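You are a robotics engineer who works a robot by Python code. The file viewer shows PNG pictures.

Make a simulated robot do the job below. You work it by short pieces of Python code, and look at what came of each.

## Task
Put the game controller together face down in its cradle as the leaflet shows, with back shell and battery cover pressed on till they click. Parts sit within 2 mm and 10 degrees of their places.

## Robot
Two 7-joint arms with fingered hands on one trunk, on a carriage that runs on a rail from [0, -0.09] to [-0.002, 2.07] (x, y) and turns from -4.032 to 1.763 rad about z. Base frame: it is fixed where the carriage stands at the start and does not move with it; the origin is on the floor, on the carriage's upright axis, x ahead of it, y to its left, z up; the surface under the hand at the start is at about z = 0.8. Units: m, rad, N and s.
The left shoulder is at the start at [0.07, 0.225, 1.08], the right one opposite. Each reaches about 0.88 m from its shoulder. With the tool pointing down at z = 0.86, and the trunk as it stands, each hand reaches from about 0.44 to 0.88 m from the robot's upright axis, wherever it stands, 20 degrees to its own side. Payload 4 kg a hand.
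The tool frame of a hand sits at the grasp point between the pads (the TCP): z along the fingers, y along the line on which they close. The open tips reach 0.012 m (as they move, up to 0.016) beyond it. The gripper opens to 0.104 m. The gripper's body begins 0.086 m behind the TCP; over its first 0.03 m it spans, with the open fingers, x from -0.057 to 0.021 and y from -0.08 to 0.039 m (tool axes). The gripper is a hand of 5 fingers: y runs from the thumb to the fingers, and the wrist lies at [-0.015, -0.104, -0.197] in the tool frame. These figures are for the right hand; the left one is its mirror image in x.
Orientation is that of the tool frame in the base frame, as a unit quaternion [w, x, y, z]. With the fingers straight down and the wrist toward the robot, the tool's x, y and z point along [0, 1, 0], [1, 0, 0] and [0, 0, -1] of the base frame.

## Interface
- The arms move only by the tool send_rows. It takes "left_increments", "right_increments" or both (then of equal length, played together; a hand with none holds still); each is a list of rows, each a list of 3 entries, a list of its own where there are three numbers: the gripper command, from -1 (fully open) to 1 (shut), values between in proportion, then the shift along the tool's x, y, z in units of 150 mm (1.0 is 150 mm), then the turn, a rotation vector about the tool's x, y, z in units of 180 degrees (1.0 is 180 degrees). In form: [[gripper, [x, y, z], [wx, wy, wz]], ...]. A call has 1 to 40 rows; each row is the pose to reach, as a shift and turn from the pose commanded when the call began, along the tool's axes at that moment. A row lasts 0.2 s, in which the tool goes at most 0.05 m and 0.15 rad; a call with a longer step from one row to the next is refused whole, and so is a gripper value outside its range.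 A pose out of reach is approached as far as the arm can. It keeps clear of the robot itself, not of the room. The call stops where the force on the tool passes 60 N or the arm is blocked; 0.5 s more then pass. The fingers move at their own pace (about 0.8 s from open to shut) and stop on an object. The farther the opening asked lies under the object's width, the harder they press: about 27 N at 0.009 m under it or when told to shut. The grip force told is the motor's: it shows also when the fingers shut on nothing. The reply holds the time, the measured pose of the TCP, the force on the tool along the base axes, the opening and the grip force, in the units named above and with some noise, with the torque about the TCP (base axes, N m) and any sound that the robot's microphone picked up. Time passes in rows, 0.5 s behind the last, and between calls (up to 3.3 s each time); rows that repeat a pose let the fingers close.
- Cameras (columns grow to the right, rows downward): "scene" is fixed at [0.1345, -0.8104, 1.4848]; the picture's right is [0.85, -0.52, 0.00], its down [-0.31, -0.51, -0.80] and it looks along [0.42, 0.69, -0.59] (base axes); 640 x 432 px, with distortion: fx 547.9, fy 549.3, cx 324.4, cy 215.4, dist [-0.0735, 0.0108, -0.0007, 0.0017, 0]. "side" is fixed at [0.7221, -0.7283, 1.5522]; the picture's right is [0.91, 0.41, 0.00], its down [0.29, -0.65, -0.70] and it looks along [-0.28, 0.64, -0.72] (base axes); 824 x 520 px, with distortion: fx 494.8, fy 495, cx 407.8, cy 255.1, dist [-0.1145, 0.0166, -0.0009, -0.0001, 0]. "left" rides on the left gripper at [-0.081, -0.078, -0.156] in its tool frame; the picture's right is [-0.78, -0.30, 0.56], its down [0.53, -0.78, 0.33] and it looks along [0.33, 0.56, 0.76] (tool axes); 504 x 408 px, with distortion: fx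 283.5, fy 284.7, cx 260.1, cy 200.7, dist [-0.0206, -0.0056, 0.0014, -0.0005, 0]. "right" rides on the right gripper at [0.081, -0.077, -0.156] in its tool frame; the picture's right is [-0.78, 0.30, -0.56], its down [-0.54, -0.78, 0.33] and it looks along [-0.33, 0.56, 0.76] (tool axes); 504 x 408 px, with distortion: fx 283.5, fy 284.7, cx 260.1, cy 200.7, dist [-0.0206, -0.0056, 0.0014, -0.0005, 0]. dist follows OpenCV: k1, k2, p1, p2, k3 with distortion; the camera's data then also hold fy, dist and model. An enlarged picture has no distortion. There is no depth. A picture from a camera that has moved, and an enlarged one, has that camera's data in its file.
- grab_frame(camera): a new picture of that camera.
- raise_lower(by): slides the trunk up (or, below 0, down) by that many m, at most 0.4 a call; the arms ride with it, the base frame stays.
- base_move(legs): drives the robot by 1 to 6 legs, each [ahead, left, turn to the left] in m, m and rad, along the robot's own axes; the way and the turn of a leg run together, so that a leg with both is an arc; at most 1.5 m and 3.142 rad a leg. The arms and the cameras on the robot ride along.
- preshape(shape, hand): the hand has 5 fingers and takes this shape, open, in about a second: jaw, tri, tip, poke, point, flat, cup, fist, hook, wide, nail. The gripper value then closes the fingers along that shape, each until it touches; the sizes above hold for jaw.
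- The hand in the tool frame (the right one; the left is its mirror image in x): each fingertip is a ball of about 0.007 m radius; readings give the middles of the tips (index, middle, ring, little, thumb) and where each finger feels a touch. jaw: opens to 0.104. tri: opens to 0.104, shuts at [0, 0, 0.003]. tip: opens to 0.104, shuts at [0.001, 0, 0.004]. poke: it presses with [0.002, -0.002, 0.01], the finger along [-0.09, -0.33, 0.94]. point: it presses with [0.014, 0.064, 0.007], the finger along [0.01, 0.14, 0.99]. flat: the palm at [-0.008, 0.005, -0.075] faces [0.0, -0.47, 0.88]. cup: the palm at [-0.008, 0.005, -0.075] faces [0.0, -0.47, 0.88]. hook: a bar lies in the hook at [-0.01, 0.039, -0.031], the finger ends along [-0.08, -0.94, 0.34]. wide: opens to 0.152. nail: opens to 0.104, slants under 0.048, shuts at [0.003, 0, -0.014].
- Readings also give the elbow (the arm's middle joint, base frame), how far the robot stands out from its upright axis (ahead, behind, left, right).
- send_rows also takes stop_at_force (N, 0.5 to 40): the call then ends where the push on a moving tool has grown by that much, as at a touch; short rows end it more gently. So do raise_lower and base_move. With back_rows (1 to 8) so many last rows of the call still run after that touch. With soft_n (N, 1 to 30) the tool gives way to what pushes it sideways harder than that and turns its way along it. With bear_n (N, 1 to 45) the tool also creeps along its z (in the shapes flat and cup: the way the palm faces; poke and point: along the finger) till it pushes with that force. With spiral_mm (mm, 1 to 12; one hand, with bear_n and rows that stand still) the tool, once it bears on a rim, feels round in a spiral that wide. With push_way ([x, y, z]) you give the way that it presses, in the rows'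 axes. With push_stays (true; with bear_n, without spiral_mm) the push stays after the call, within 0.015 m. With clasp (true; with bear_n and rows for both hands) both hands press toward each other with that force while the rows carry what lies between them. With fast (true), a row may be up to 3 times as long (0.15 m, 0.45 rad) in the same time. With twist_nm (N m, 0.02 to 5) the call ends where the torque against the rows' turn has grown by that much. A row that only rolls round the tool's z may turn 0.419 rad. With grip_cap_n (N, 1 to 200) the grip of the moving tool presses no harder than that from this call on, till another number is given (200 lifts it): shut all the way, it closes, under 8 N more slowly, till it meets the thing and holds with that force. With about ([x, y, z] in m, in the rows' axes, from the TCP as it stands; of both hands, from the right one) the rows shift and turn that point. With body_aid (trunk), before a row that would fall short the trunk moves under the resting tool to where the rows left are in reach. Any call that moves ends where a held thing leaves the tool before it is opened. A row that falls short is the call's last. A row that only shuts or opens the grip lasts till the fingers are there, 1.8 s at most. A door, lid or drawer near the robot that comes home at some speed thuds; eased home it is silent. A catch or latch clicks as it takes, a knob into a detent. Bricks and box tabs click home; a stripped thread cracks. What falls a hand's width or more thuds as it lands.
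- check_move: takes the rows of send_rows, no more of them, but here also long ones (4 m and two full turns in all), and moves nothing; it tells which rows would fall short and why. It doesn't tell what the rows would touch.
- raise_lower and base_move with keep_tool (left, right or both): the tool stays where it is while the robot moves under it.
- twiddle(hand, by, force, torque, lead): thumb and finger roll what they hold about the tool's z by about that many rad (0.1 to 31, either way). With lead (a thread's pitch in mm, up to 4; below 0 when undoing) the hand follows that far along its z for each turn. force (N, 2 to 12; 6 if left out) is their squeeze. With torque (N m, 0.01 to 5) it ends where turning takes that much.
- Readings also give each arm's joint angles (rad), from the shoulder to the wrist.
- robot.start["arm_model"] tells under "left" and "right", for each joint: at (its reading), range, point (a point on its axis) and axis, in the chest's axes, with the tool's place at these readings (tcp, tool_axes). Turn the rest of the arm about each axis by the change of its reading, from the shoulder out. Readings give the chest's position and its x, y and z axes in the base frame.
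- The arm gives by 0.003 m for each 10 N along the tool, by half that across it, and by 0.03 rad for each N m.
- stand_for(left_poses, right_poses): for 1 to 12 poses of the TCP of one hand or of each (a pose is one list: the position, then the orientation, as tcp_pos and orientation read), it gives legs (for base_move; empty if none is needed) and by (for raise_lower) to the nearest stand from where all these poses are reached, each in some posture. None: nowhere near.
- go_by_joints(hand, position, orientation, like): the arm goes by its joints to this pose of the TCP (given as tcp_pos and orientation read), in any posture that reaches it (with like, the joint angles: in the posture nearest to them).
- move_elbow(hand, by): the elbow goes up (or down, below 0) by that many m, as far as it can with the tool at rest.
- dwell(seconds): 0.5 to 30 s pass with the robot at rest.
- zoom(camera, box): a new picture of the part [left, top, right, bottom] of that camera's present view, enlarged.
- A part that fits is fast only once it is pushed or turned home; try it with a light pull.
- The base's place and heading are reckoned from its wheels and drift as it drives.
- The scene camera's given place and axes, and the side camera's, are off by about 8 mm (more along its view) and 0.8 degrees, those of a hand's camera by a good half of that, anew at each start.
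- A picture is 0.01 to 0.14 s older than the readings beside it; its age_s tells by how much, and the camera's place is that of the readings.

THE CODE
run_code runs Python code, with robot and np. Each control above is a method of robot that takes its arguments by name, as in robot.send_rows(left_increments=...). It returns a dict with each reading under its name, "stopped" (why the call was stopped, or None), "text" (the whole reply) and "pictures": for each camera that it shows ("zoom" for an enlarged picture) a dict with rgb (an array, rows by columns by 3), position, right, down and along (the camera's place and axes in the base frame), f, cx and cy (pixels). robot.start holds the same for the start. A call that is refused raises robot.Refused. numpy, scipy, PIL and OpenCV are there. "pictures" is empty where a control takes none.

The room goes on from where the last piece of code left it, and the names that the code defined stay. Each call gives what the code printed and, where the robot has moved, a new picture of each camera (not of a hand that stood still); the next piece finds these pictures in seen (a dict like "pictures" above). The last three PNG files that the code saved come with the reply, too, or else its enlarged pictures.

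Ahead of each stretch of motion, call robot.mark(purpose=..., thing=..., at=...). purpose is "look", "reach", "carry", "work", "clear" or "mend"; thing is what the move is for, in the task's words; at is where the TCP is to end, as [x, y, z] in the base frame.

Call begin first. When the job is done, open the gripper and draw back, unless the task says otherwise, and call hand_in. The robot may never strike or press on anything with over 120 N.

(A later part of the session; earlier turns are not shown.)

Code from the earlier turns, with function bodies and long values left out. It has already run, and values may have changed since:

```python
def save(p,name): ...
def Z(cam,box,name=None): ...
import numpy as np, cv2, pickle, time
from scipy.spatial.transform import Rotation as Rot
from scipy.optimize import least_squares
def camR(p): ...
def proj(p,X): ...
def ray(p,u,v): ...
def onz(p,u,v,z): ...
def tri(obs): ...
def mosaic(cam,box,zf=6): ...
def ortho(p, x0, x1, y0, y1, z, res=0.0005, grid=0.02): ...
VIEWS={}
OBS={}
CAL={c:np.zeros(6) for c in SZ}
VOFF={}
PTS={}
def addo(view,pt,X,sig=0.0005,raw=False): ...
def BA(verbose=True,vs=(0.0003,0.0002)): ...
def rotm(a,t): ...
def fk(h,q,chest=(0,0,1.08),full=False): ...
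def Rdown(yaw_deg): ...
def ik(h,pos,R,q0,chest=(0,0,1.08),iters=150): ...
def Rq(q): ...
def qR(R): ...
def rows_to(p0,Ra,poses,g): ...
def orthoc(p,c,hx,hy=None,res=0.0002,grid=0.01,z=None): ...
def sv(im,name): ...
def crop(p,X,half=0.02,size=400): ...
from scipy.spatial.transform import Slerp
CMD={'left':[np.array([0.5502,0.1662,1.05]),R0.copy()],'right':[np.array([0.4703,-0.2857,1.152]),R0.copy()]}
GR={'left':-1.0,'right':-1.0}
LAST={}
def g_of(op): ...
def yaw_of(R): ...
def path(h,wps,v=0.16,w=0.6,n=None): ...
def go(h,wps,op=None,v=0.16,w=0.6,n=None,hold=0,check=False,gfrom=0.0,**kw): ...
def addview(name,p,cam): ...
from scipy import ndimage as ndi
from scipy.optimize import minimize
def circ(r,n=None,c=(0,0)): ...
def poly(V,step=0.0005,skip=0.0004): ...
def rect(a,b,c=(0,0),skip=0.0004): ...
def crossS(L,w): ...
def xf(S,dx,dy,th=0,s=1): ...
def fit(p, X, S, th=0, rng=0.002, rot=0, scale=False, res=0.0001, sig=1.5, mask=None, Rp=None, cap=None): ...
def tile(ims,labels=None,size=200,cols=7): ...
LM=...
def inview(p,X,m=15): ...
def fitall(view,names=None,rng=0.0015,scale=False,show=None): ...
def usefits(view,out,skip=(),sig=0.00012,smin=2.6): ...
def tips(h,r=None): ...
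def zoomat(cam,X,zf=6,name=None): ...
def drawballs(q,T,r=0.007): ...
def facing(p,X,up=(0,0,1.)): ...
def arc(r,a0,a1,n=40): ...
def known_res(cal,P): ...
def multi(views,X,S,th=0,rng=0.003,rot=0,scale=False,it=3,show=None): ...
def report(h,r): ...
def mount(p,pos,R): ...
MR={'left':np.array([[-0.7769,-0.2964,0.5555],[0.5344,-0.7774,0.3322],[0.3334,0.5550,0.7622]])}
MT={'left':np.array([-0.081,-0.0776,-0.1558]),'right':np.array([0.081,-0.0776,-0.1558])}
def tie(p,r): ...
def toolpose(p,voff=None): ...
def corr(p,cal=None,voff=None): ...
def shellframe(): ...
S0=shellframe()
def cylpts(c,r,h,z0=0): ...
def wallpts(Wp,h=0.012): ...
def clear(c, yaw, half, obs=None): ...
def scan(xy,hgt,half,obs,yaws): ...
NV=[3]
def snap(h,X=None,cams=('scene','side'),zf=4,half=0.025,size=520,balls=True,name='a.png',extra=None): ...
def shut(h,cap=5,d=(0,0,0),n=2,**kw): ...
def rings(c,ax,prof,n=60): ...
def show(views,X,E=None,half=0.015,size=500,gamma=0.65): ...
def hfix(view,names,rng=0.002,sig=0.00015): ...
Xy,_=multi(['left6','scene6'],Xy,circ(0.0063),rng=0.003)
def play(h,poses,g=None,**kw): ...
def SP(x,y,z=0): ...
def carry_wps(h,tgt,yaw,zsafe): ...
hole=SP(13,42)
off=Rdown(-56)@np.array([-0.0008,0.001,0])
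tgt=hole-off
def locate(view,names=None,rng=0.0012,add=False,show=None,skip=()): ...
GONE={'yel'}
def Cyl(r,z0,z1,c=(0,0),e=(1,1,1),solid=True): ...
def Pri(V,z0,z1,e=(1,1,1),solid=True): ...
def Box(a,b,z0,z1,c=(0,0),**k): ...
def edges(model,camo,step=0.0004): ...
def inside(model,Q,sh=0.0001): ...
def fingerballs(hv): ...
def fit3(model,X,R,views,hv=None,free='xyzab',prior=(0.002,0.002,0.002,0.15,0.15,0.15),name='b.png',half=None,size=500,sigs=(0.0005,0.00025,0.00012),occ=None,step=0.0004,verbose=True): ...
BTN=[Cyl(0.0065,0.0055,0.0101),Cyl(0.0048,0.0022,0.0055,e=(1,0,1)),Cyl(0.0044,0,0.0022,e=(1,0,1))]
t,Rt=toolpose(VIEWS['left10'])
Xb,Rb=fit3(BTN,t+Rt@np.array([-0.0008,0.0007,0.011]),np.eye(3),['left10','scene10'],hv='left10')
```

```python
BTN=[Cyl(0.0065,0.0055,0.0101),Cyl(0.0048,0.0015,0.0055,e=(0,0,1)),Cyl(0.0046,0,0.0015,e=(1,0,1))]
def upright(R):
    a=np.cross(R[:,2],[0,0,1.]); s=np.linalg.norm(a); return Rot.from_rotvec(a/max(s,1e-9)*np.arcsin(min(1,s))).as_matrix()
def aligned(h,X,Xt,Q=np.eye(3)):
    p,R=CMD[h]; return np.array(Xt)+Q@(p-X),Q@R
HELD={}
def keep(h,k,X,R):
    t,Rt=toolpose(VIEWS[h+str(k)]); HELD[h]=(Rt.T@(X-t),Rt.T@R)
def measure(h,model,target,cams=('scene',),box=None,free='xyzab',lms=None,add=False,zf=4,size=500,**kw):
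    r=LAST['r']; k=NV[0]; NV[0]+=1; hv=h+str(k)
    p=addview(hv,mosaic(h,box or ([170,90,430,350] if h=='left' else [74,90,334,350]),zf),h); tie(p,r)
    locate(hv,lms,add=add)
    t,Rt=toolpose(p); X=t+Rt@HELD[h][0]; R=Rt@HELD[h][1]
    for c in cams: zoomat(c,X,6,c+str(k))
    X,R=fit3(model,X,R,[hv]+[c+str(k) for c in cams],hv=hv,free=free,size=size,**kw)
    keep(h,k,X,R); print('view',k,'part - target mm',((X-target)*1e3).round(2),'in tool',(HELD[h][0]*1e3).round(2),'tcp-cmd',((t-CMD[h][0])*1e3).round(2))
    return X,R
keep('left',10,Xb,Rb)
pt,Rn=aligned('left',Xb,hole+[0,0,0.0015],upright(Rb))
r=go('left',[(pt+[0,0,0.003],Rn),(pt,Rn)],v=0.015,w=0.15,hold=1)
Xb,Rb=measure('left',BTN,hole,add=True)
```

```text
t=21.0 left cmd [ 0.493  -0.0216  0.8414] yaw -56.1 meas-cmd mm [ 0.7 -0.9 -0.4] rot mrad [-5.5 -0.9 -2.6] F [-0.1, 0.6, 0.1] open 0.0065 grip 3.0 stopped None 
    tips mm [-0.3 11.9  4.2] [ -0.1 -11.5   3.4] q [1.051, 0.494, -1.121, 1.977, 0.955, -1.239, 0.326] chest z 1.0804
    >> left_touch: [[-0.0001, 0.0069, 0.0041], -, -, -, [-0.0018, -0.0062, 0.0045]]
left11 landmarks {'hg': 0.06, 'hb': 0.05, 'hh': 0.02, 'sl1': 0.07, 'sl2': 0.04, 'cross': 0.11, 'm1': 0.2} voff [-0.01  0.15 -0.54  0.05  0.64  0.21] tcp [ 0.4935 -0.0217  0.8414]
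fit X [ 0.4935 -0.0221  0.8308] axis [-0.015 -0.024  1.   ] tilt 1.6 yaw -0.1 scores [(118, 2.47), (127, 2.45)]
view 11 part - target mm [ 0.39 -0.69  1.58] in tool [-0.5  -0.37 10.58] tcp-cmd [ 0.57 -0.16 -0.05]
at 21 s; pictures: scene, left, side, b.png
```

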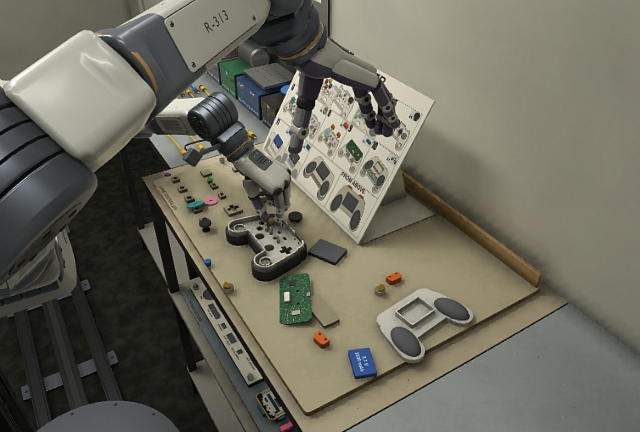

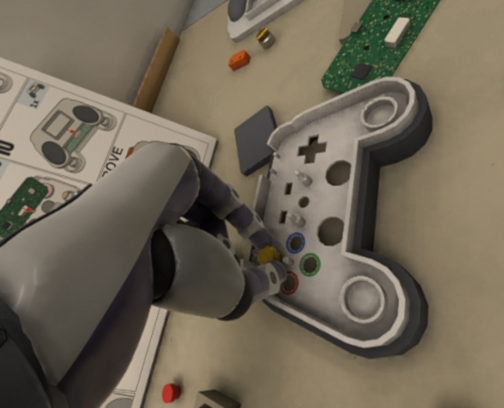

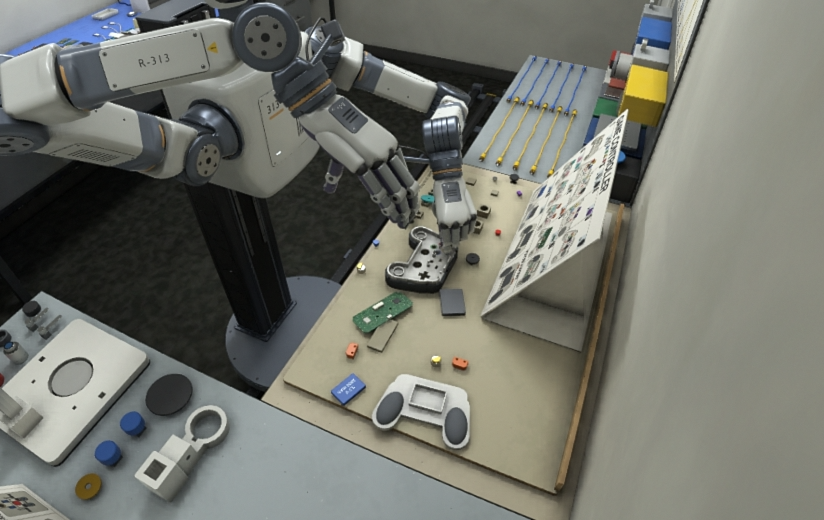

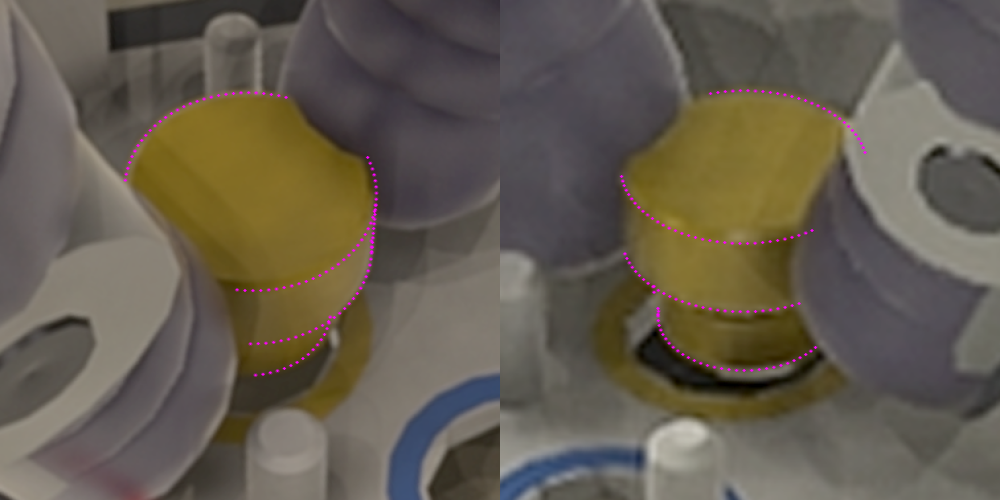

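```python
p,R=CMD['left']; d=np.array([-0.0003,0.00055,0])
r=play('left',[(p+d+[0,0,-z],R) for z in (0.0004,0.001,0.0016,0.0022,0.0028,0.0034)],stop_at_force=1.5)
Xb,Rb=measure('left',BTN,hole)
```

```text
t=22.2 left cmd [ 0.493  -0.0216  0.8414] yaw -56.1 meas-cmd mm [ 0.5 -0.8 -0.7] rot mrad [-5.5 -0.9 -2.6] F [0.5, -0.1, 0.2] open 0.007 grip 2.3 stopped stopped in row 4 (left hand): the force on the tool changed by as much as was asked; the commanded pose now lies on the row's line, as far along as the tool got 
    tips mm [-0.3 11.9  4.2] [  0.5 -12.2   3. ] q [1.051, 0.496, -1.121, 1.977, 0.955, -1.241, 0.326] chest z 1.0804
    >> left_touch: [[0.0002, 0.0076, 0.0035], -, -, -, [0.0001, -0.0056, 0.003]] | stopped in row 4 (left hand): the force on the tool changed by as much as was asked; the commanded pose now lies on the row's line, as far along as the tool got
left12 landmarks {'hg': 0.02, 'hr': 0.04, 'hb': 0.04, 'hh': 0.01, 'sl1': 0.07, 'sl2': 0.02, 'cross': 0.08, 'm1': 0.02} voff [ 0.01  0.09 -0.35 -0.23  0.57  0.3 ] tcp [ 0.4931 -0.0215  0.8411]
fit X [ 0.4936 -0.0216  0.8305] axis [-0.014 -0.044  0.999] tilt 2.6 yaw -0.1 scores [(124, 2.46), (129, 2.48)]
view 12 part - target mm [ 0.47 -0.21  1.31] in tool [ 0.05 -0.31 10.64] tcp-cmd [ 0.16  0.06 -0.29]
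at 22 s; pictures: scene, side, b.png
```

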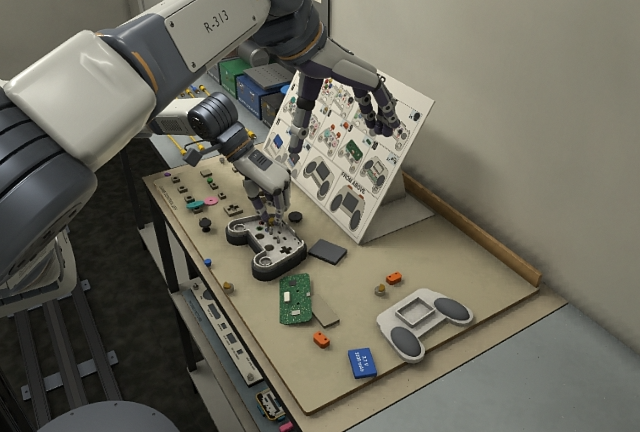

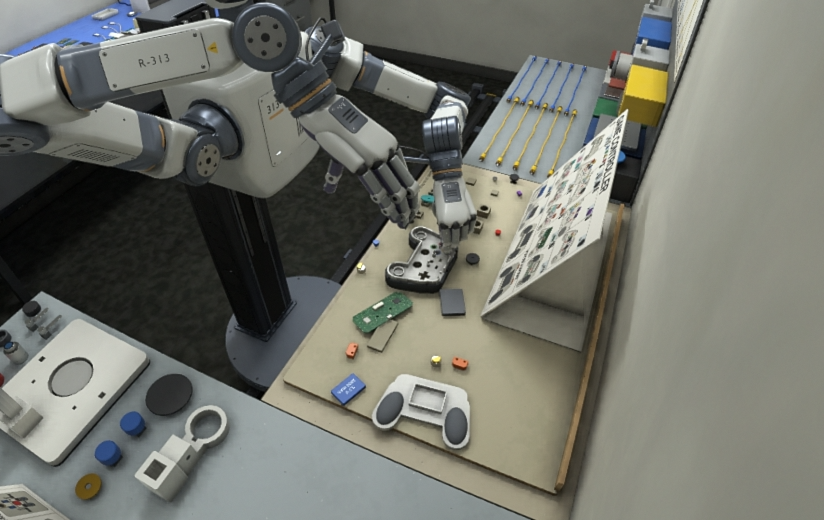

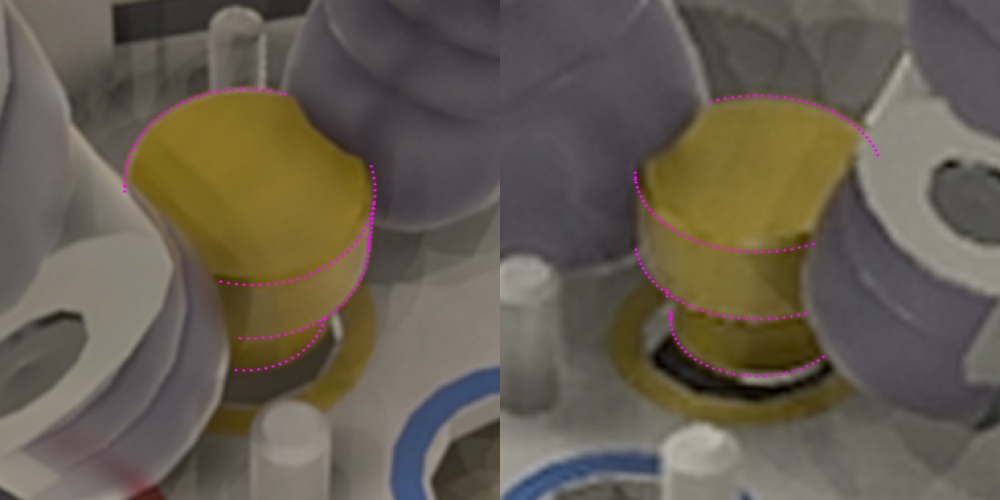

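```python
import re
def play(h,poses,g=None,**kw):
    if g is None: g=GR[h]
    rows=rows_to(*CMD[h],poses,g)
    r=robot.send_rows(**{h+'_increments':rows},**kw)
    GR[h]=rows[-1][0]; m=np.array(r[h+'_tcp_pos'])
    mm=re.search(r'row (\d+)',r['stopped'] or '')
    if mm:
        i=int(mm.group(1)); P=[CMD[h]]+list(poses); (a,Ra),(b,Rb)=P[i-1],P[i]; GR[h]=rows[i-1][0]
        d=np.array(b)-a; t=(m-a)@d/max(d@d,1e-12)
        CMD[h]=[a+t*d if d@d>1e-10 else m,Slerp([0,1],Rot.from_matrix([Ra,Rb]))(np.clip(t,0,1)).as_matrix()]
    elif r['stopped'] or 'bear_n' in kw or 'soft_n' in kw: CMD[h]=[m,poses[-1][1].copy()]
    else: CMD[h]=[np.array(poses[-1][0]),poses[-1][1].copy()]
    report(h,r); return r
CMD['left'][0]=np.array([0.4927,-0.02105,0.841])
p,R=CMD['left']; d=np.array([-0.0004,0.00035,-0.0011])
r=play('left',[(p+d*0.7,R),(p+d,R),(p+d,R)])
Xb,Rb=measure('left',BTN,hole)
```

```text
t=22.9 left cmd [ 0.4923 -0.0207  0.8399] yaw -56.1 meas-cmd mm [-0.9  0.2  0.6] rot mrad [-5.5 -0.9 -2.6] F [-0.6, -0.3, 2.3] open 0.006 grip 2.9 stopped None 
    tips mm [-0.3 11.9  4.2] [  0.5 -12.2   3. ] q [1.049, 0.497, -1.121, 1.981, 0.953, -1.239, 0.328] chest z 1.0805
    >> left_touch: [[0.0004, 0.0074, 0.0038], -, -, -, [0.0005, -0.0092, 0.0065]]
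left13 landmarks {'hg': 0.02, 'hb': 0.02, 'hh': 0.01, 'sl1': 0.07, 'sl2': 0.06, 'cross': 0.1, 'm1': 0.27} voff [-0.11  0.15 -0.27  0.58 -0.44  0.64] tcp [ 0.4923 -0.0211  0.8411]
fit X [ 0.4932 -0.0214  0.8302] axis [-0.033 -0.025  0.999] tilt 2.4 yaw -0.0 scores [(122, 2.47), (126, 2.5)]
view 13 part - target mm [ 0.09 -0.01  1.04] in tool [ 0.32  0.05 10.94] tcp-cmd [-0.   -0.45  1.23]
at 23 s; pictures: scene, side, b.png
```

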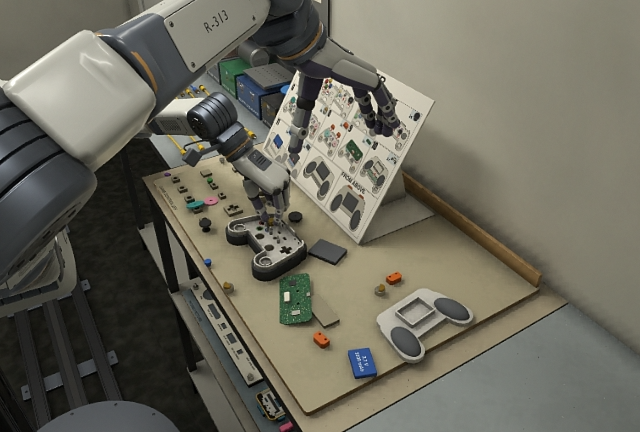

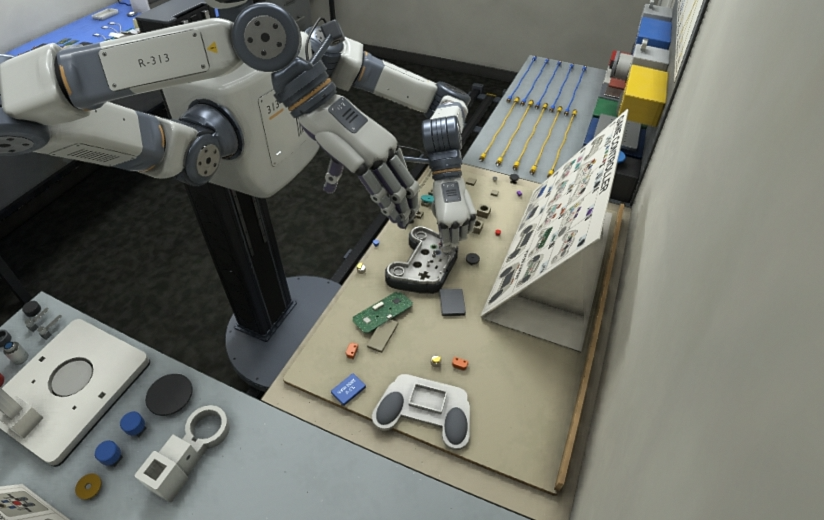

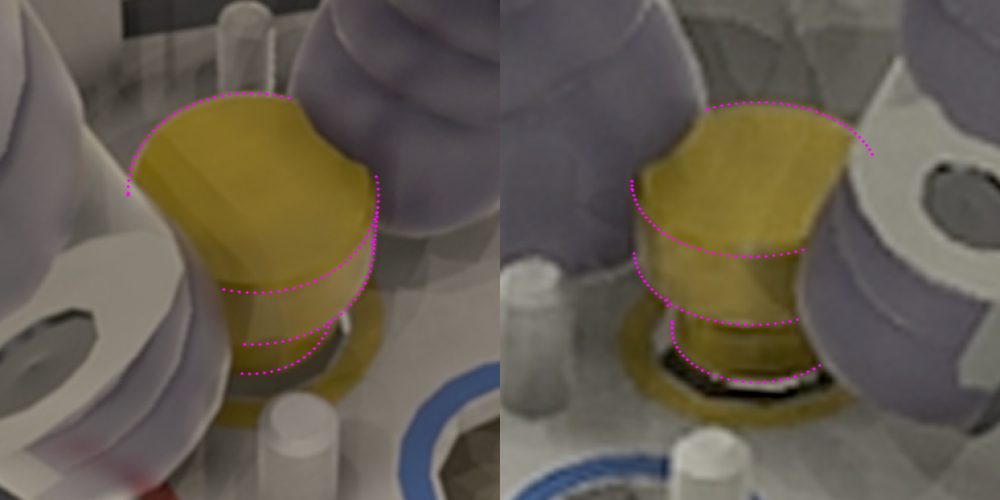

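```python
p,R=CMD['left']; q=p+[0,-0.0001,0.0012]
r=play('left',[(q,R)]*4,[1,1,g_of(0.017),g_of(0.017)])
k=snap('left',X=hole+[0,0,0.004],half=0.02,balls=False)
```

```text
t=24.8 left cmd [ 0.4923 -0.0208  0.8411] yaw -56.1 meas-cmd mm [-0.9  0.3 -0.3] rot mrad [-5.5 -0.9 -2.6] F [0.2, 0.2, 0.3] open 0.0167 grip 0.1 stopped None 
    tips mm [-0.9 16.1  4.7] [ -0.5 -17.5   3.2] q [1.049, 0.497, -1.119, 1.983, 0.953, -1.241, 0.328] chest z 1.0804
    >> left_mean force: [0.12, 0.01, 0.04] | right_mean force: [-0.02, -0.08, -0.04]
snap 14 tcp [ 0.4917 -0.0207  0.8409]
at 25 s; pictures: scene, left, side, a.png
```

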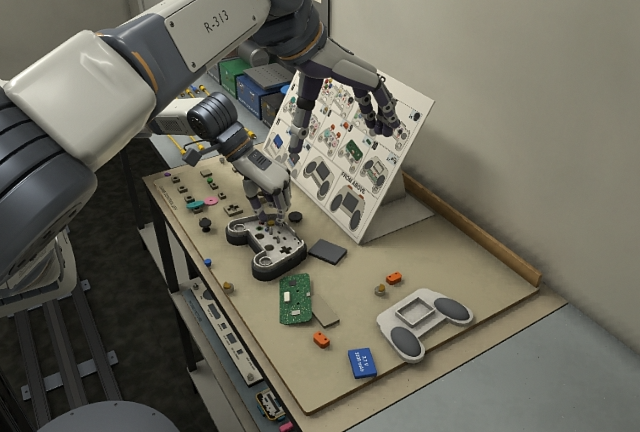

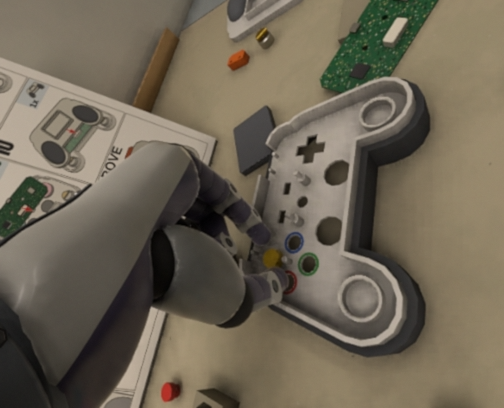

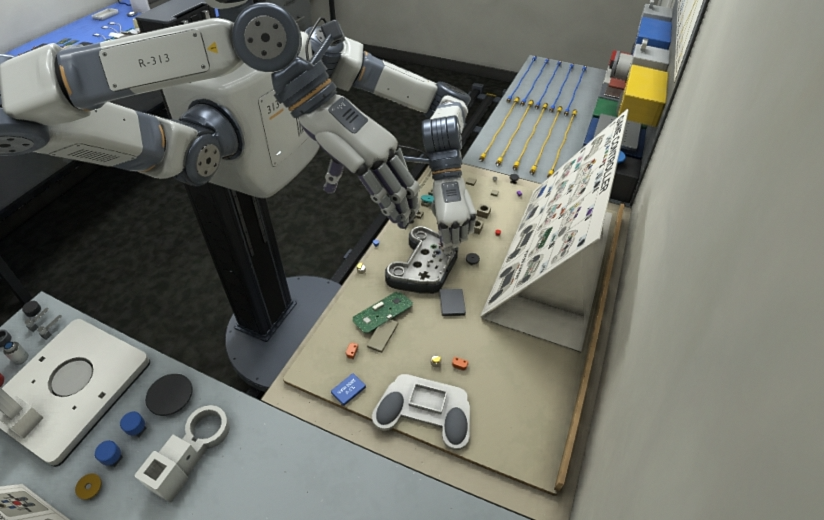

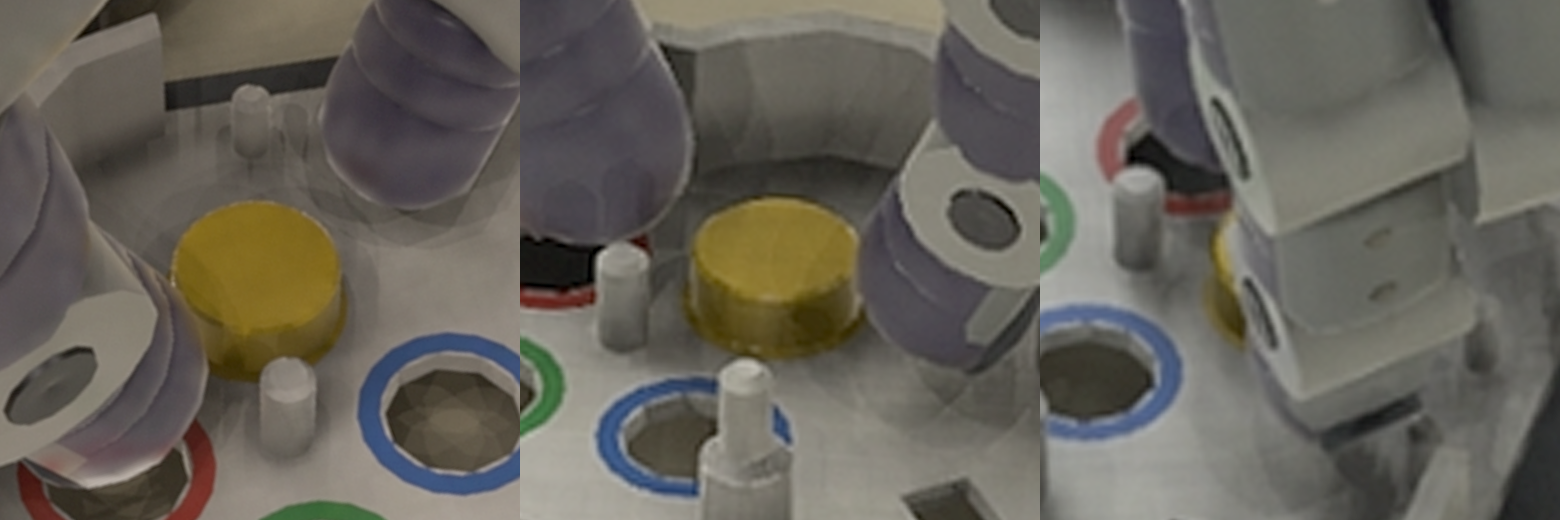

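```python
sc=dict(robot.start['pictures']['scene'],cam='scene'); sd=dict(robot.start['pictures']['side'],cam='side')
print('leaflet top',tri([(corr(sc),436,100),(corr(sd),602,238)]),'bottom',tri([(corr(sc),360,245),(corr(sd),481,317)]))
GONE|={'hy'}
BA(vs=(0.0008,0.0005)); S0=shellframe(); print(S0,PTS['red'],PTS['green'],PTS['blue'])
MAT=0.812
def Rtilt(yaw,tilt=0,roll=0):
    R=Rdown(yaw); return R@Rot.from_euler('xy',[tilt,roll],degrees=True).as_matrix()
print(Rtilt(0,3)[:,1])
```

```text
leaflet top (array([ 0.7685, -0.1456,  1.0763]), [0.0005069765159965388, 0.0005069765159965662]) bottom (array([ 0.6153, -0.1502,  0.8164]), [0.0014531846746540992, 0.001453184674654181])
scene rot mrad [ 0.8 -2.   2. ] t mm [-3.37 -1.64  3.75] sd [2.  2.  2.1 2.1 2.1 2.5]
side rot mrad [-7.9  1.6  3.3] t mm [ 0.1  -4.52 -0.18] sd [2.  2.1 2.4 2.3 2.1 2.5]
left rot mrad [-1.5  2.4 -1.6] t mm [-1.94 -0.51  4.56] sd [2.2 1.9 1.8 0.7 0.9 0.8]
right rot mrad [ 5.8 -4.4  7.2] t mm [3.7  3.91 9.75] sd [3.  3.1 2.6 1.8 1.7 1.3]
scene0 30 rms 0.30 bad [] 
side0 31 rms 0.25 bad [] 
left1 21 rms 0.23 bad [] [-0.31 -0.27  0.95  0.59 -0.4   0.17]
left0 8 rms 0.17 bad [] [ 0.11  0.06 -0.2  -0.2   0.17 -0.19]
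right0 5 rms 0.17 bad [] [-0.17  0.11  0.06 -0.01 -0.2  -0.05]
left2 8 rms 0.28 bad [] [ 0.14  0.12  0.02 -0.42 -0.14 -0.13]
scene2 1 rms 0.46 bad [] 
side2 1 rms 0.48 bad [] 
left10m 11 rms 0.25 bad [] [ 0.19 -0.15 -0.4   0.07  0.24  0.04]
left11 7 rms 0.39 bad [] [-0.01  0.13 -0.4   0.02  0.28  0.1 ]
pt sd mm [0.62 0.73 0.91]
[ 0.48   -0.0636  0.8292] [0.576  0.0886 0.8219] [0.4528 0.206  0.8216] [ 0.3457 -0.0515  0.8225]
[ 0.9986  0.     -0.0523]
at 25 s; pictures: none, as the robot has not moved
```

```python
def reach_wps(h,tgt,yaw,zsafe,Rf=None):
    p,R=CMD[h]; tgt=np.array(tgt); y0=yaw_of(R); d=tgt-p
    a=p.copy(); a[2]=p[2]+0.65*(zsafe-p[2]); b=p+d*0.25; b[2]=zsafe; c=p+d*0.85; c[2]=zsafe-0.15*(zsafe-tgt[2]); e=tgt.copy(); e[2]=tgt[2]+min(0.02,0.5*(zsafe-tgt[2]))
    Rf=Rdown(yaw) if Rf is None else Rf
    return [(a,R),(b,y0+(yaw-y0)*0.25),(c,y0+(yaw-y0)*0.9),(e,Rf),(tgt,Rf)]
def pick_check(h,X,model,R=np.eye(3),want=(-0.0002,0.0004),lms=None,cams=('scene',),free='xy',**kw):
    # X: known place of the standing part; returns the shift that centres the hand on it
    r=LAST['r']; k=NV[0]; NV[0]+=1; hv=h+str(k)
    p=zoomat(h,X,3,hv); tie(p,r)
    for c in cams: zoomat(c,X,6,c+str(k))
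    Xh,Rh=fit3(model,X,R,[hv],hv=hv,free=free,name=None,**kw)
    t,Rt=toolpose(p); it=Rt.T@(Xh-t); up=Rt.T@np.array([0,0,1.]); it0=it-up*((it[2]-0.0036)/up[2])
    d=Rt@np.array([it0[0]-want[0],it0[1]-want[1],0]); d[2]=0
    print('view',k,'part in tool mm',(it*1e3).round(2),'seen-known',((Xh-X)*1e3).round(2),'tcp',t,'shift mm',(d*1e3).round(2))
    HELD[h]=(Rt.T@(Xh-d-t),Rt.T@Rh)
    T=t+p['tips']@Rt.T; ims=[]
    for v in [hv]+[c+str(k) for c in cams]:
        q=crop(VIEWS[v],t+Rt@[0,0,0.004],kw.get('half') or 0.025,500); q['rgb']=(255*(q['rgb']/255.)**0.75).astype(np.uint8); im=drawballs(q,T[[0,4]])
        P,_=edges(model,Rh.T@(q['position']-Xh),0.0008)
        for u,w in proj(q,(Xh if v==hv else X)+P@Rh.T): cv2.circle(im,(int(u*16),int(w*16)),12,(255,0,255),-1,cv2.LINE_AA,4)
        ims.append(im)
    sv(np.hstack(ims),'a.png'); return d
def base_of(n,H=0.010): return PTS[n]-[0,0,H]
X=base_of('red'); tgt=X-Rdown(-14)@[-0.0002,0.0004,0]; tgt[2]=0.8238
robot.mark(purpose='reach',thing='red button',at=[float(v) for v in tgt])
r=go('left',reach_wps('left',tgt,-14,0.868),op=0.023,gfrom=0.25,v=0.12,hold=1,check=True)
d=pick_check('left',X,BTN)
```

```text
t=27.5 left cmd [0.5756 0.0889 0.8238] yaw -14.0 meas-cmd mm [ 0.5  0.8 -0.1] rot mrad [-3.2 -2.5 -2.3] F [1.1, -0.8, 1.0] open 0.0203 grip 0.1 stopped None 
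    tips mm [ 0.1 18.4  4. ] [  0.2 -18.9   3.1] q [1.019, 0.585, -1.056, 1.878, 0.695, -1.429, 0.831] chest z 1.0805
fit X [0.5763 0.0888 0.8119] axis [0. 0. 1.] tilt 0.0 yaw 0.0 scores [(209, 2.17)]
view 15 part in tool mm [-0.61  0.78 11.81] seen-known [0.27 0.12 0.  ] tcp [0.5756 0.0896 0.8238] shift mm [ 0.28 -0.49  0.  ]
at 27 s; pictures: scene, left, side, a.png
```

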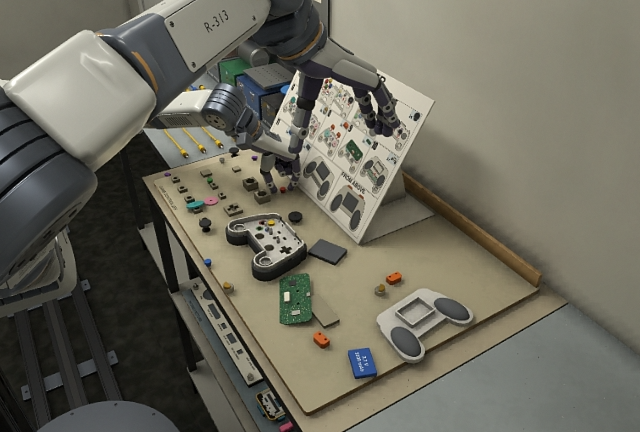

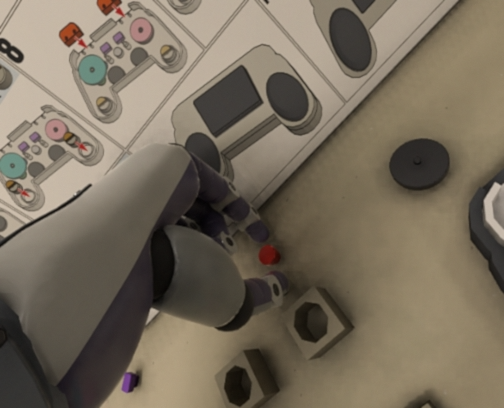

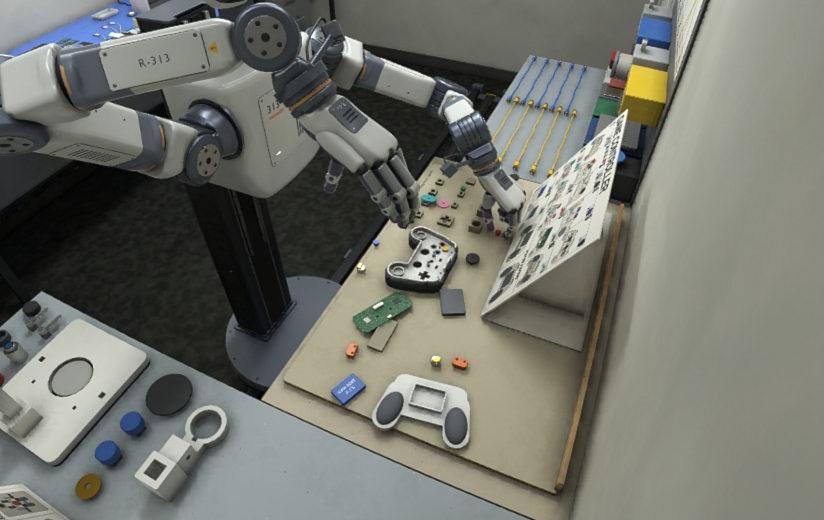

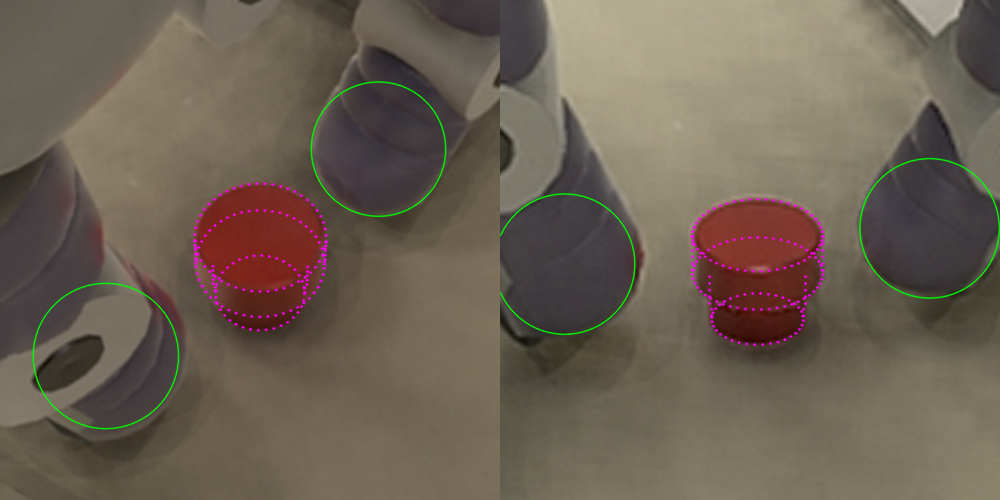

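```python
r=shut('left',3,d,n=3)
k=snap('left',X=X+[0,0,0.006],half=0.02,balls=False)
```

```text
t=28.6 left cmd [0.5759 0.0884 0.8238] yaw -14.0 meas-cmd mm [-0.2 -0.1 -0.1] rot mrad [-3.2 -2.5 -3.8] F [-0.7, -0.9, -1.2] open 0.0085 grip 3.0 stopped None 
    tips mm [-0.3 11.9  4.7] [ -0.1 -12.    2.6] q [1.019, 0.581, -1.056, 1.876, 0.695, -1.431, 0.831] chest z 1.0804
    >> left_mean force: [0.28, -0.09, -0.32] | left_touch: [[-0.0012, 0.0068, 0.0037], -, -, -, [-0.0006, -0.0062, 0.0031]] | right_mean force: [0.3, -0.33, 0.6]
snap 16 tcp [0.5754 0.0882 0.8236]
at 29 s; pictures: scene, left, side, a.png
```

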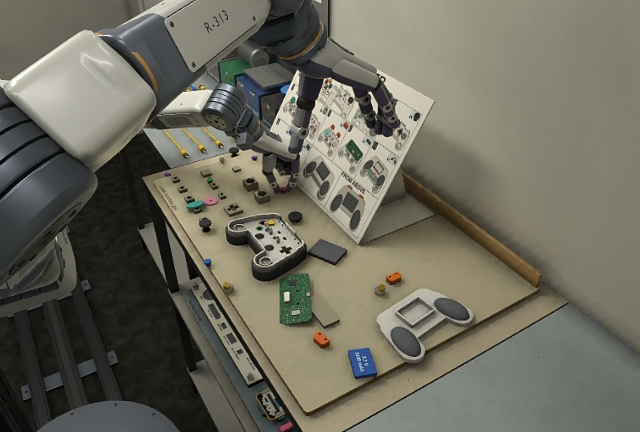

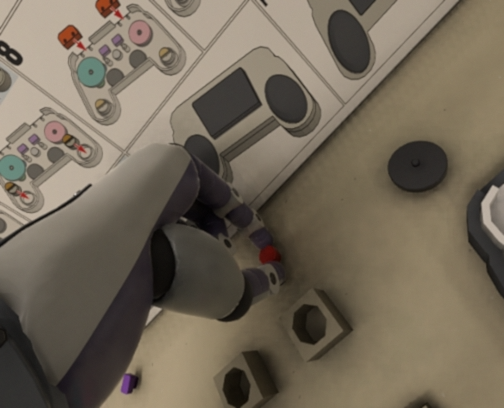

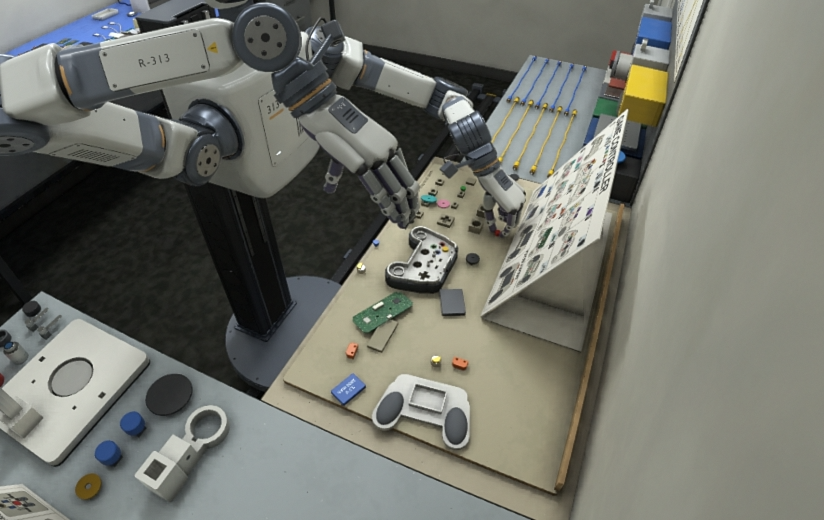

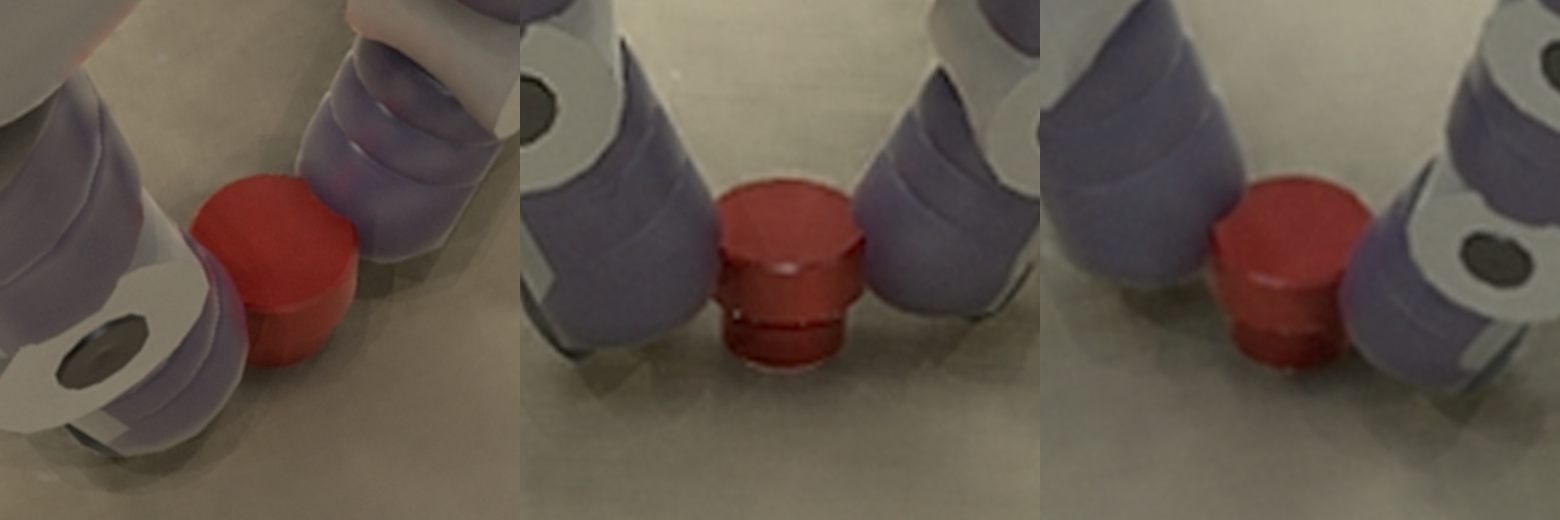

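```python
GONE|={'red'}
def over(h,target,yaw,dz,Rt=None):
    Rt=Rdown(yaw) if Rt is None else Rt
    return np.array(target)+[0,0,dz]-Rt@HELD[h][0]
hole=SP(0,55); tgt=over('left',hole,-14,0.0065)
robot.mark(purpose='carry',thing='red button',at=[float(v) for v in over('left',hole,-14,0.002)])
r=go('left',carry_wps('left',tgt,-14,0.872),v=0.12,hold=1,check=True)
Xb,Rb=measure('left',BTN,hole,cams=('scene','side'),add=True)
```

```text
t=31.0 left cmd [ 0.4796 -0.0083  0.8475] yaw -14.0 meas-cmd mm [-1.7  0.8 -1.2] rot mrad [-3.2 -2.5 -2.3] F [1.2, 0.9, -0.3] open 0.0085 grip 2.6 stopped None 
    tips mm [-0.3 11.9  4.7] [ -0.1 -12.    2.6] q [1.063, 0.368, -1.175, 2.084, 0.6, -1.726, 1.134] chest z 1.0807
    >> left_touch: [[-0.0013, 0.0067, 0.0043], -, -, -, [-0.0011, -0.0057, 0.0028]]
left17 landmarks {'hg': 0.06, 'hb': 0.05, 's1': 0.07, 's2': 0.05, 'hh': 0.01, 'sl1': 0.05, 'sl2': 0.08, 'cross': 0.04, 'm1': 0.13} voff [-0.21  0.01  0.06  0.39 -1.1   0.7 ] tcp [ 0.4787 -0.0089  0.847 ]
fit X [ 0.4785 -0.0103  0.8351] axis [0.013 0.034 0.999] tilt 2.1 yaw 0.1 scores [(121, 2.68), (147, 2.25), (137, 1.7)]
view 17 part - target mm [-1.41 -1.75  5.92] in tool [-1.38  0.18 11.85] tcp-cmd [-0.94 -0.65 -0.55]
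at 31 s; pictures: scene, left, side, b.png
```

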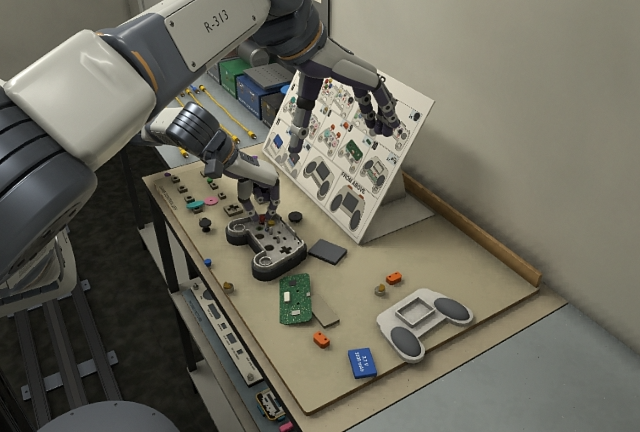

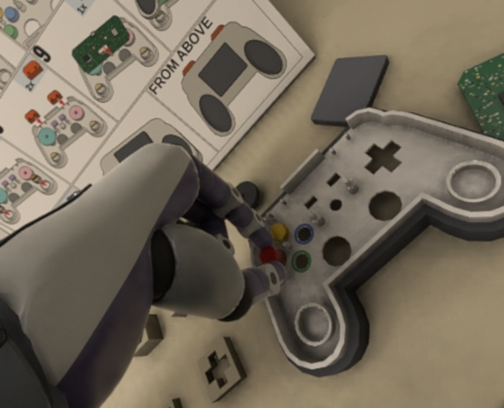

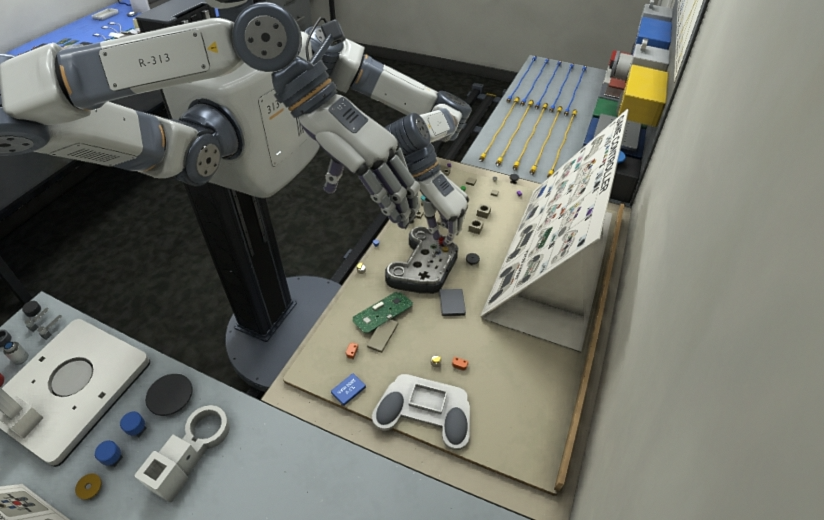

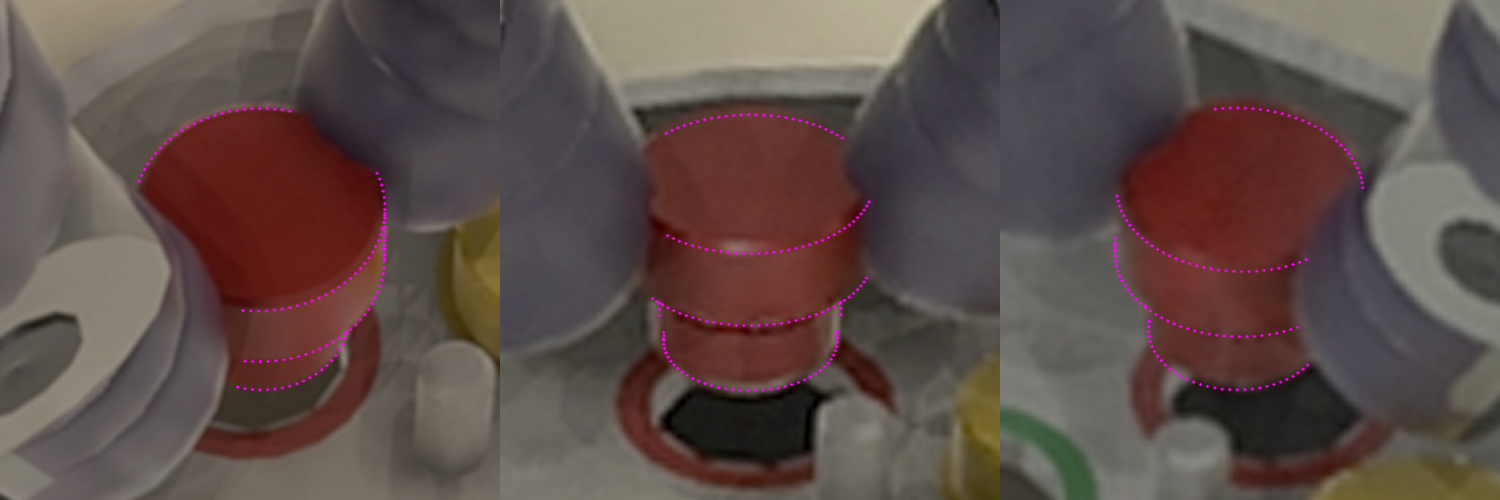

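```python
def gray_grad(f,s): return np.stack([ndi.gaussian_filter(f[...,k],s,order=o) for o in((0,1),(1,0)) for k in range(3)],0)
for v in ['scene17','side17']:
    o=fitall(v,['hg','hb','hh','sl1','sl2','s1'],rng=0.001); print(v,{n:(a['d']*1e3).round(2) for n,a in o.items()})
obs=[]
for v in ['left17','scene17','side17']:
    Xv,_=fit3(BTN,Xb,Rb,[v],hv='left17',free='xy',name=None,verbose=False); print(v,((Xv-Xb)*1e3).round(2)); obs.append((corr(VIEWS[v]),*proj(corr(VIEWS[v]),Xv)[0]))
Xt,e=tri(obs); print((Xt-hole)*1e3,np.array(e)*1e3)
sv(show(['left17','scene17','side17'],Xb+[0,0,0.005],None,half=0.012,size=500),'a.png')
```

```text
scene17 {'hg': array([-0.23,  0.17]), 'hb': array([-0.17,  0.18]), 'hh': array([-0.25,  0.28]), 'sl1': array([-0.2,  0.2]), 'sl2': array([-0.1,  0.3]), 's1': array([-0.04,  0.14])}
side17 {'hg': array([-0.2 ,  0.28]), 'hb': array([-0.21,  0.29]), 'hh': array([-0.12,  0.33]), 'sl1': array([-0.2,  0.4]), 'sl2': array([-0.2,  0.4]), 's1': array([-0.14,  0.27])}
left17 [ 0.06 -0.03  0.  ]
scene17 [-0.08 -0.08  0.  ]
side17 [-0.03  0.24  0.  ]
[-1.4169 -1.7526  5.9772] [0.0614 0.1146 0.1297]
at 31 s; pictures: a.png
```

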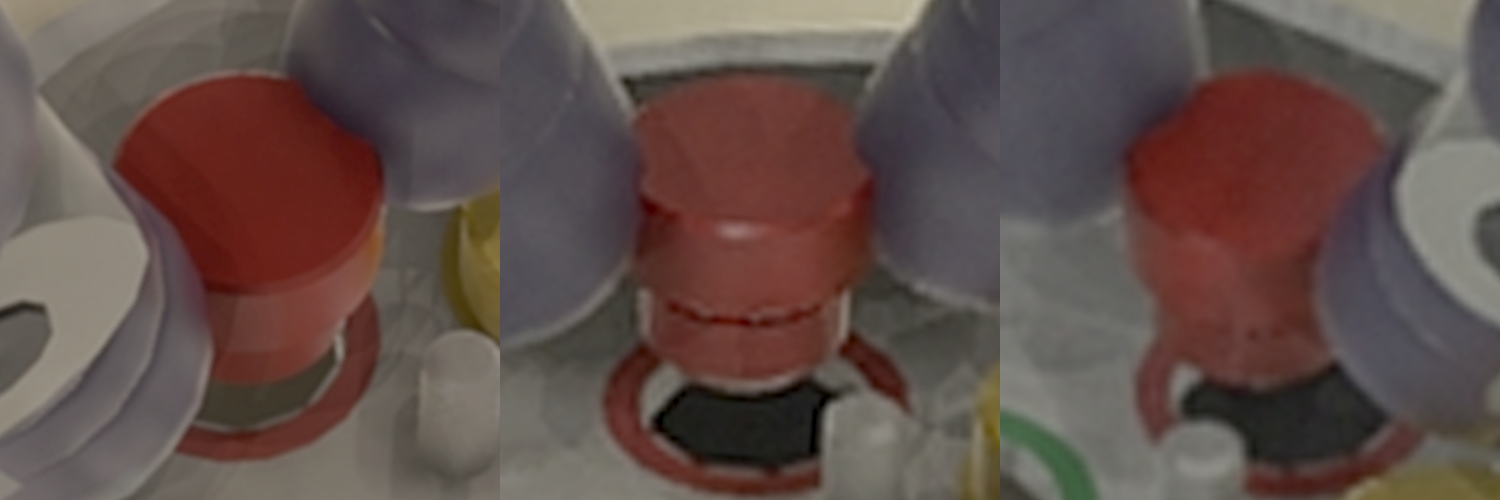

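```python
def corr(p,cal=None,voff=None):
    if p.get('corrected'): return p
    c=CAL[p['cam']] if cal is None else cal
    q=dict(p)
    if 'tcp' in p:
        t,Rt=toolpose(p,voff); R=MR[p['cam']]@Rt.T; pos=t+Rt@MT[p['cam']]
    else: R=camR(p); pos=p['position']-p.get('shift',0)
    q['position']=pos+R.T@c[3:]; q['right'],q['down'],q['along']=Rot.from_rotvec(c[:3]).as_matrix()@R; q['corrected']=True
    return q
SHELL=['hy','hg','hr','hb','s1','s2','hh','sl1','sl2','cross','m1','m2']
def locate_fixed(v,names=None):
    VIEWS[v].pop('shift',None)
    o=fitall(v,[n for n in (names or SHELL) if n not in GONE],rng=0.001); d=[a['d'] for a in o.values() if a['frac']>=0.9 and a['score']>3]
    if d: VIEWS[v]['shift']=np.r_[np.median(d,0),0]; print(v,'shift',(VIEWS[v]['shift']*1e3).round(2),len(d),'sd',(np.std(d,0)*1e3).round(2))
def measure(h,model,target,cams=('scene',),box=None,free='xyzab',lms=None,add=False,zf=4,size=500,**kw):
    r=LAST['r']; k=NV[0]; NV[0]+=1; hv=h+str(k)
    p=addview(hv,mosaic(h,box or ([170,90,430,350] if h=='left' else [74,90,334,350]),zf),h); tie(p,r)
    locate(hv,lms or SHELL,add=add)
    t,Rt=toolpose(p); X=t+Rt@HELD[h][0]; R=Rt@HELD[h][1]
    for c in cams: zoomat(c,X,6,c+str(k)); locate_fixed(c+str(k),lms)
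    X,R=fit3(model,X,R,[hv]+[c+str(k) for c in cams],hv=hv,free=free,size=size,**kw)
    keep(h,k,X,R); print('view',k,'part - target mm',((X-target)*1e3).round(2),'in tool',(HELD[h][0]*1e3).round(2),'tcp-cmd',((t-CMD[h][0])*1e3).round(2))
    return X,R
for v in ['left17']:
    for key in [k_ for k_ in OBS if k_[0]==v]: OBS.pop(key)
for v in ['scene17','side17']: locate_fixed(v)
Xb,Rb=fit3(BTN,Xb,Rb,['left17','scene17','side17'],hv='left17',name=None); print((Xb-hole)*1e3)
pt,Rn=aligned('left',Xb+Rb[:,2]*0.002,hole+[0,0,0.002+0.0025])
r=go('left',[(pt+[0,0,0.002],Rn),(pt,Rn)],v=0.012,w=0.15,hold=1)
Xb,Rb=measure('left',BTN,hole,cams=('scene','side'))
```

```text
scene17 shift [-0.18  0.2   0.  ] 6 sd [0.06 0.05]
side17 shift [-0.17  0.3   0.  ] 8 sd [0.04 0.05]
fit X [ 0.4788 -0.0103  0.8349] axis [0.009 0.04  0.999] tilt 2.3 yaw 0.1 scores [(121, 2.72), (145, 2.3), (134, 1.78)]
[-1.1602 -1.7381  5.6678]
t=32.1 left cmd [ 0.4808 -0.0066  0.8443] yaw -14.0 meas-cmd mm [ 0.2 -0.9 -0.4] rot mrad [-3.2 -2.5 -3.8] F [-0.8, -0.2, 0.6] open 0.0085 grip 3.2 stopped None 
    tips mm [-0.3 11.9  4.7] [ -0.1 -12.    2.6] q [1.059, 0.374, -1.175, 2.08, 0.599, -1.716, 1.129] chest z 1.0807
    >> left_touch: [[-0.0007, 0.0075, 0.004], -, -, -, [0.0002, -0.0061, 0.0022]]
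left18 landmarks {'hg': 0.03, 'hb': 0.02, 's1': 0.04, 's2': 0.03, 'hh': 0.0, 'sl1': 0.06, 'sl2': 0.13, 'cross': 0.03, 'm1': 0.27} voff [-0.26 -0.06  0.12 -0.08 -0.43  1.01] tcp [ 0.4806 -0.0077  0.8451]
scene18 shift [-0.2   0.17  0.  ] 7 sd [0.04 0.03]
side18 shift [-0.1   0.17  0.  ] 8 sd [0.03 0.03]
fit X [ 0.4807 -0.009   0.8328] axis [0.023 0.033 0.999] tilt 2.3 yaw 0.0 scores [(120, 2.55), (145, 2.19), (134, 1.6)]
view 18 part - target mm [ 0.7  -0.44  3.58] in tool [-1.22  0.33 12.28] tcp-cmd [-0.14 -1.11  0.71]
at 32 s; pictures: scene, side, b.png
```

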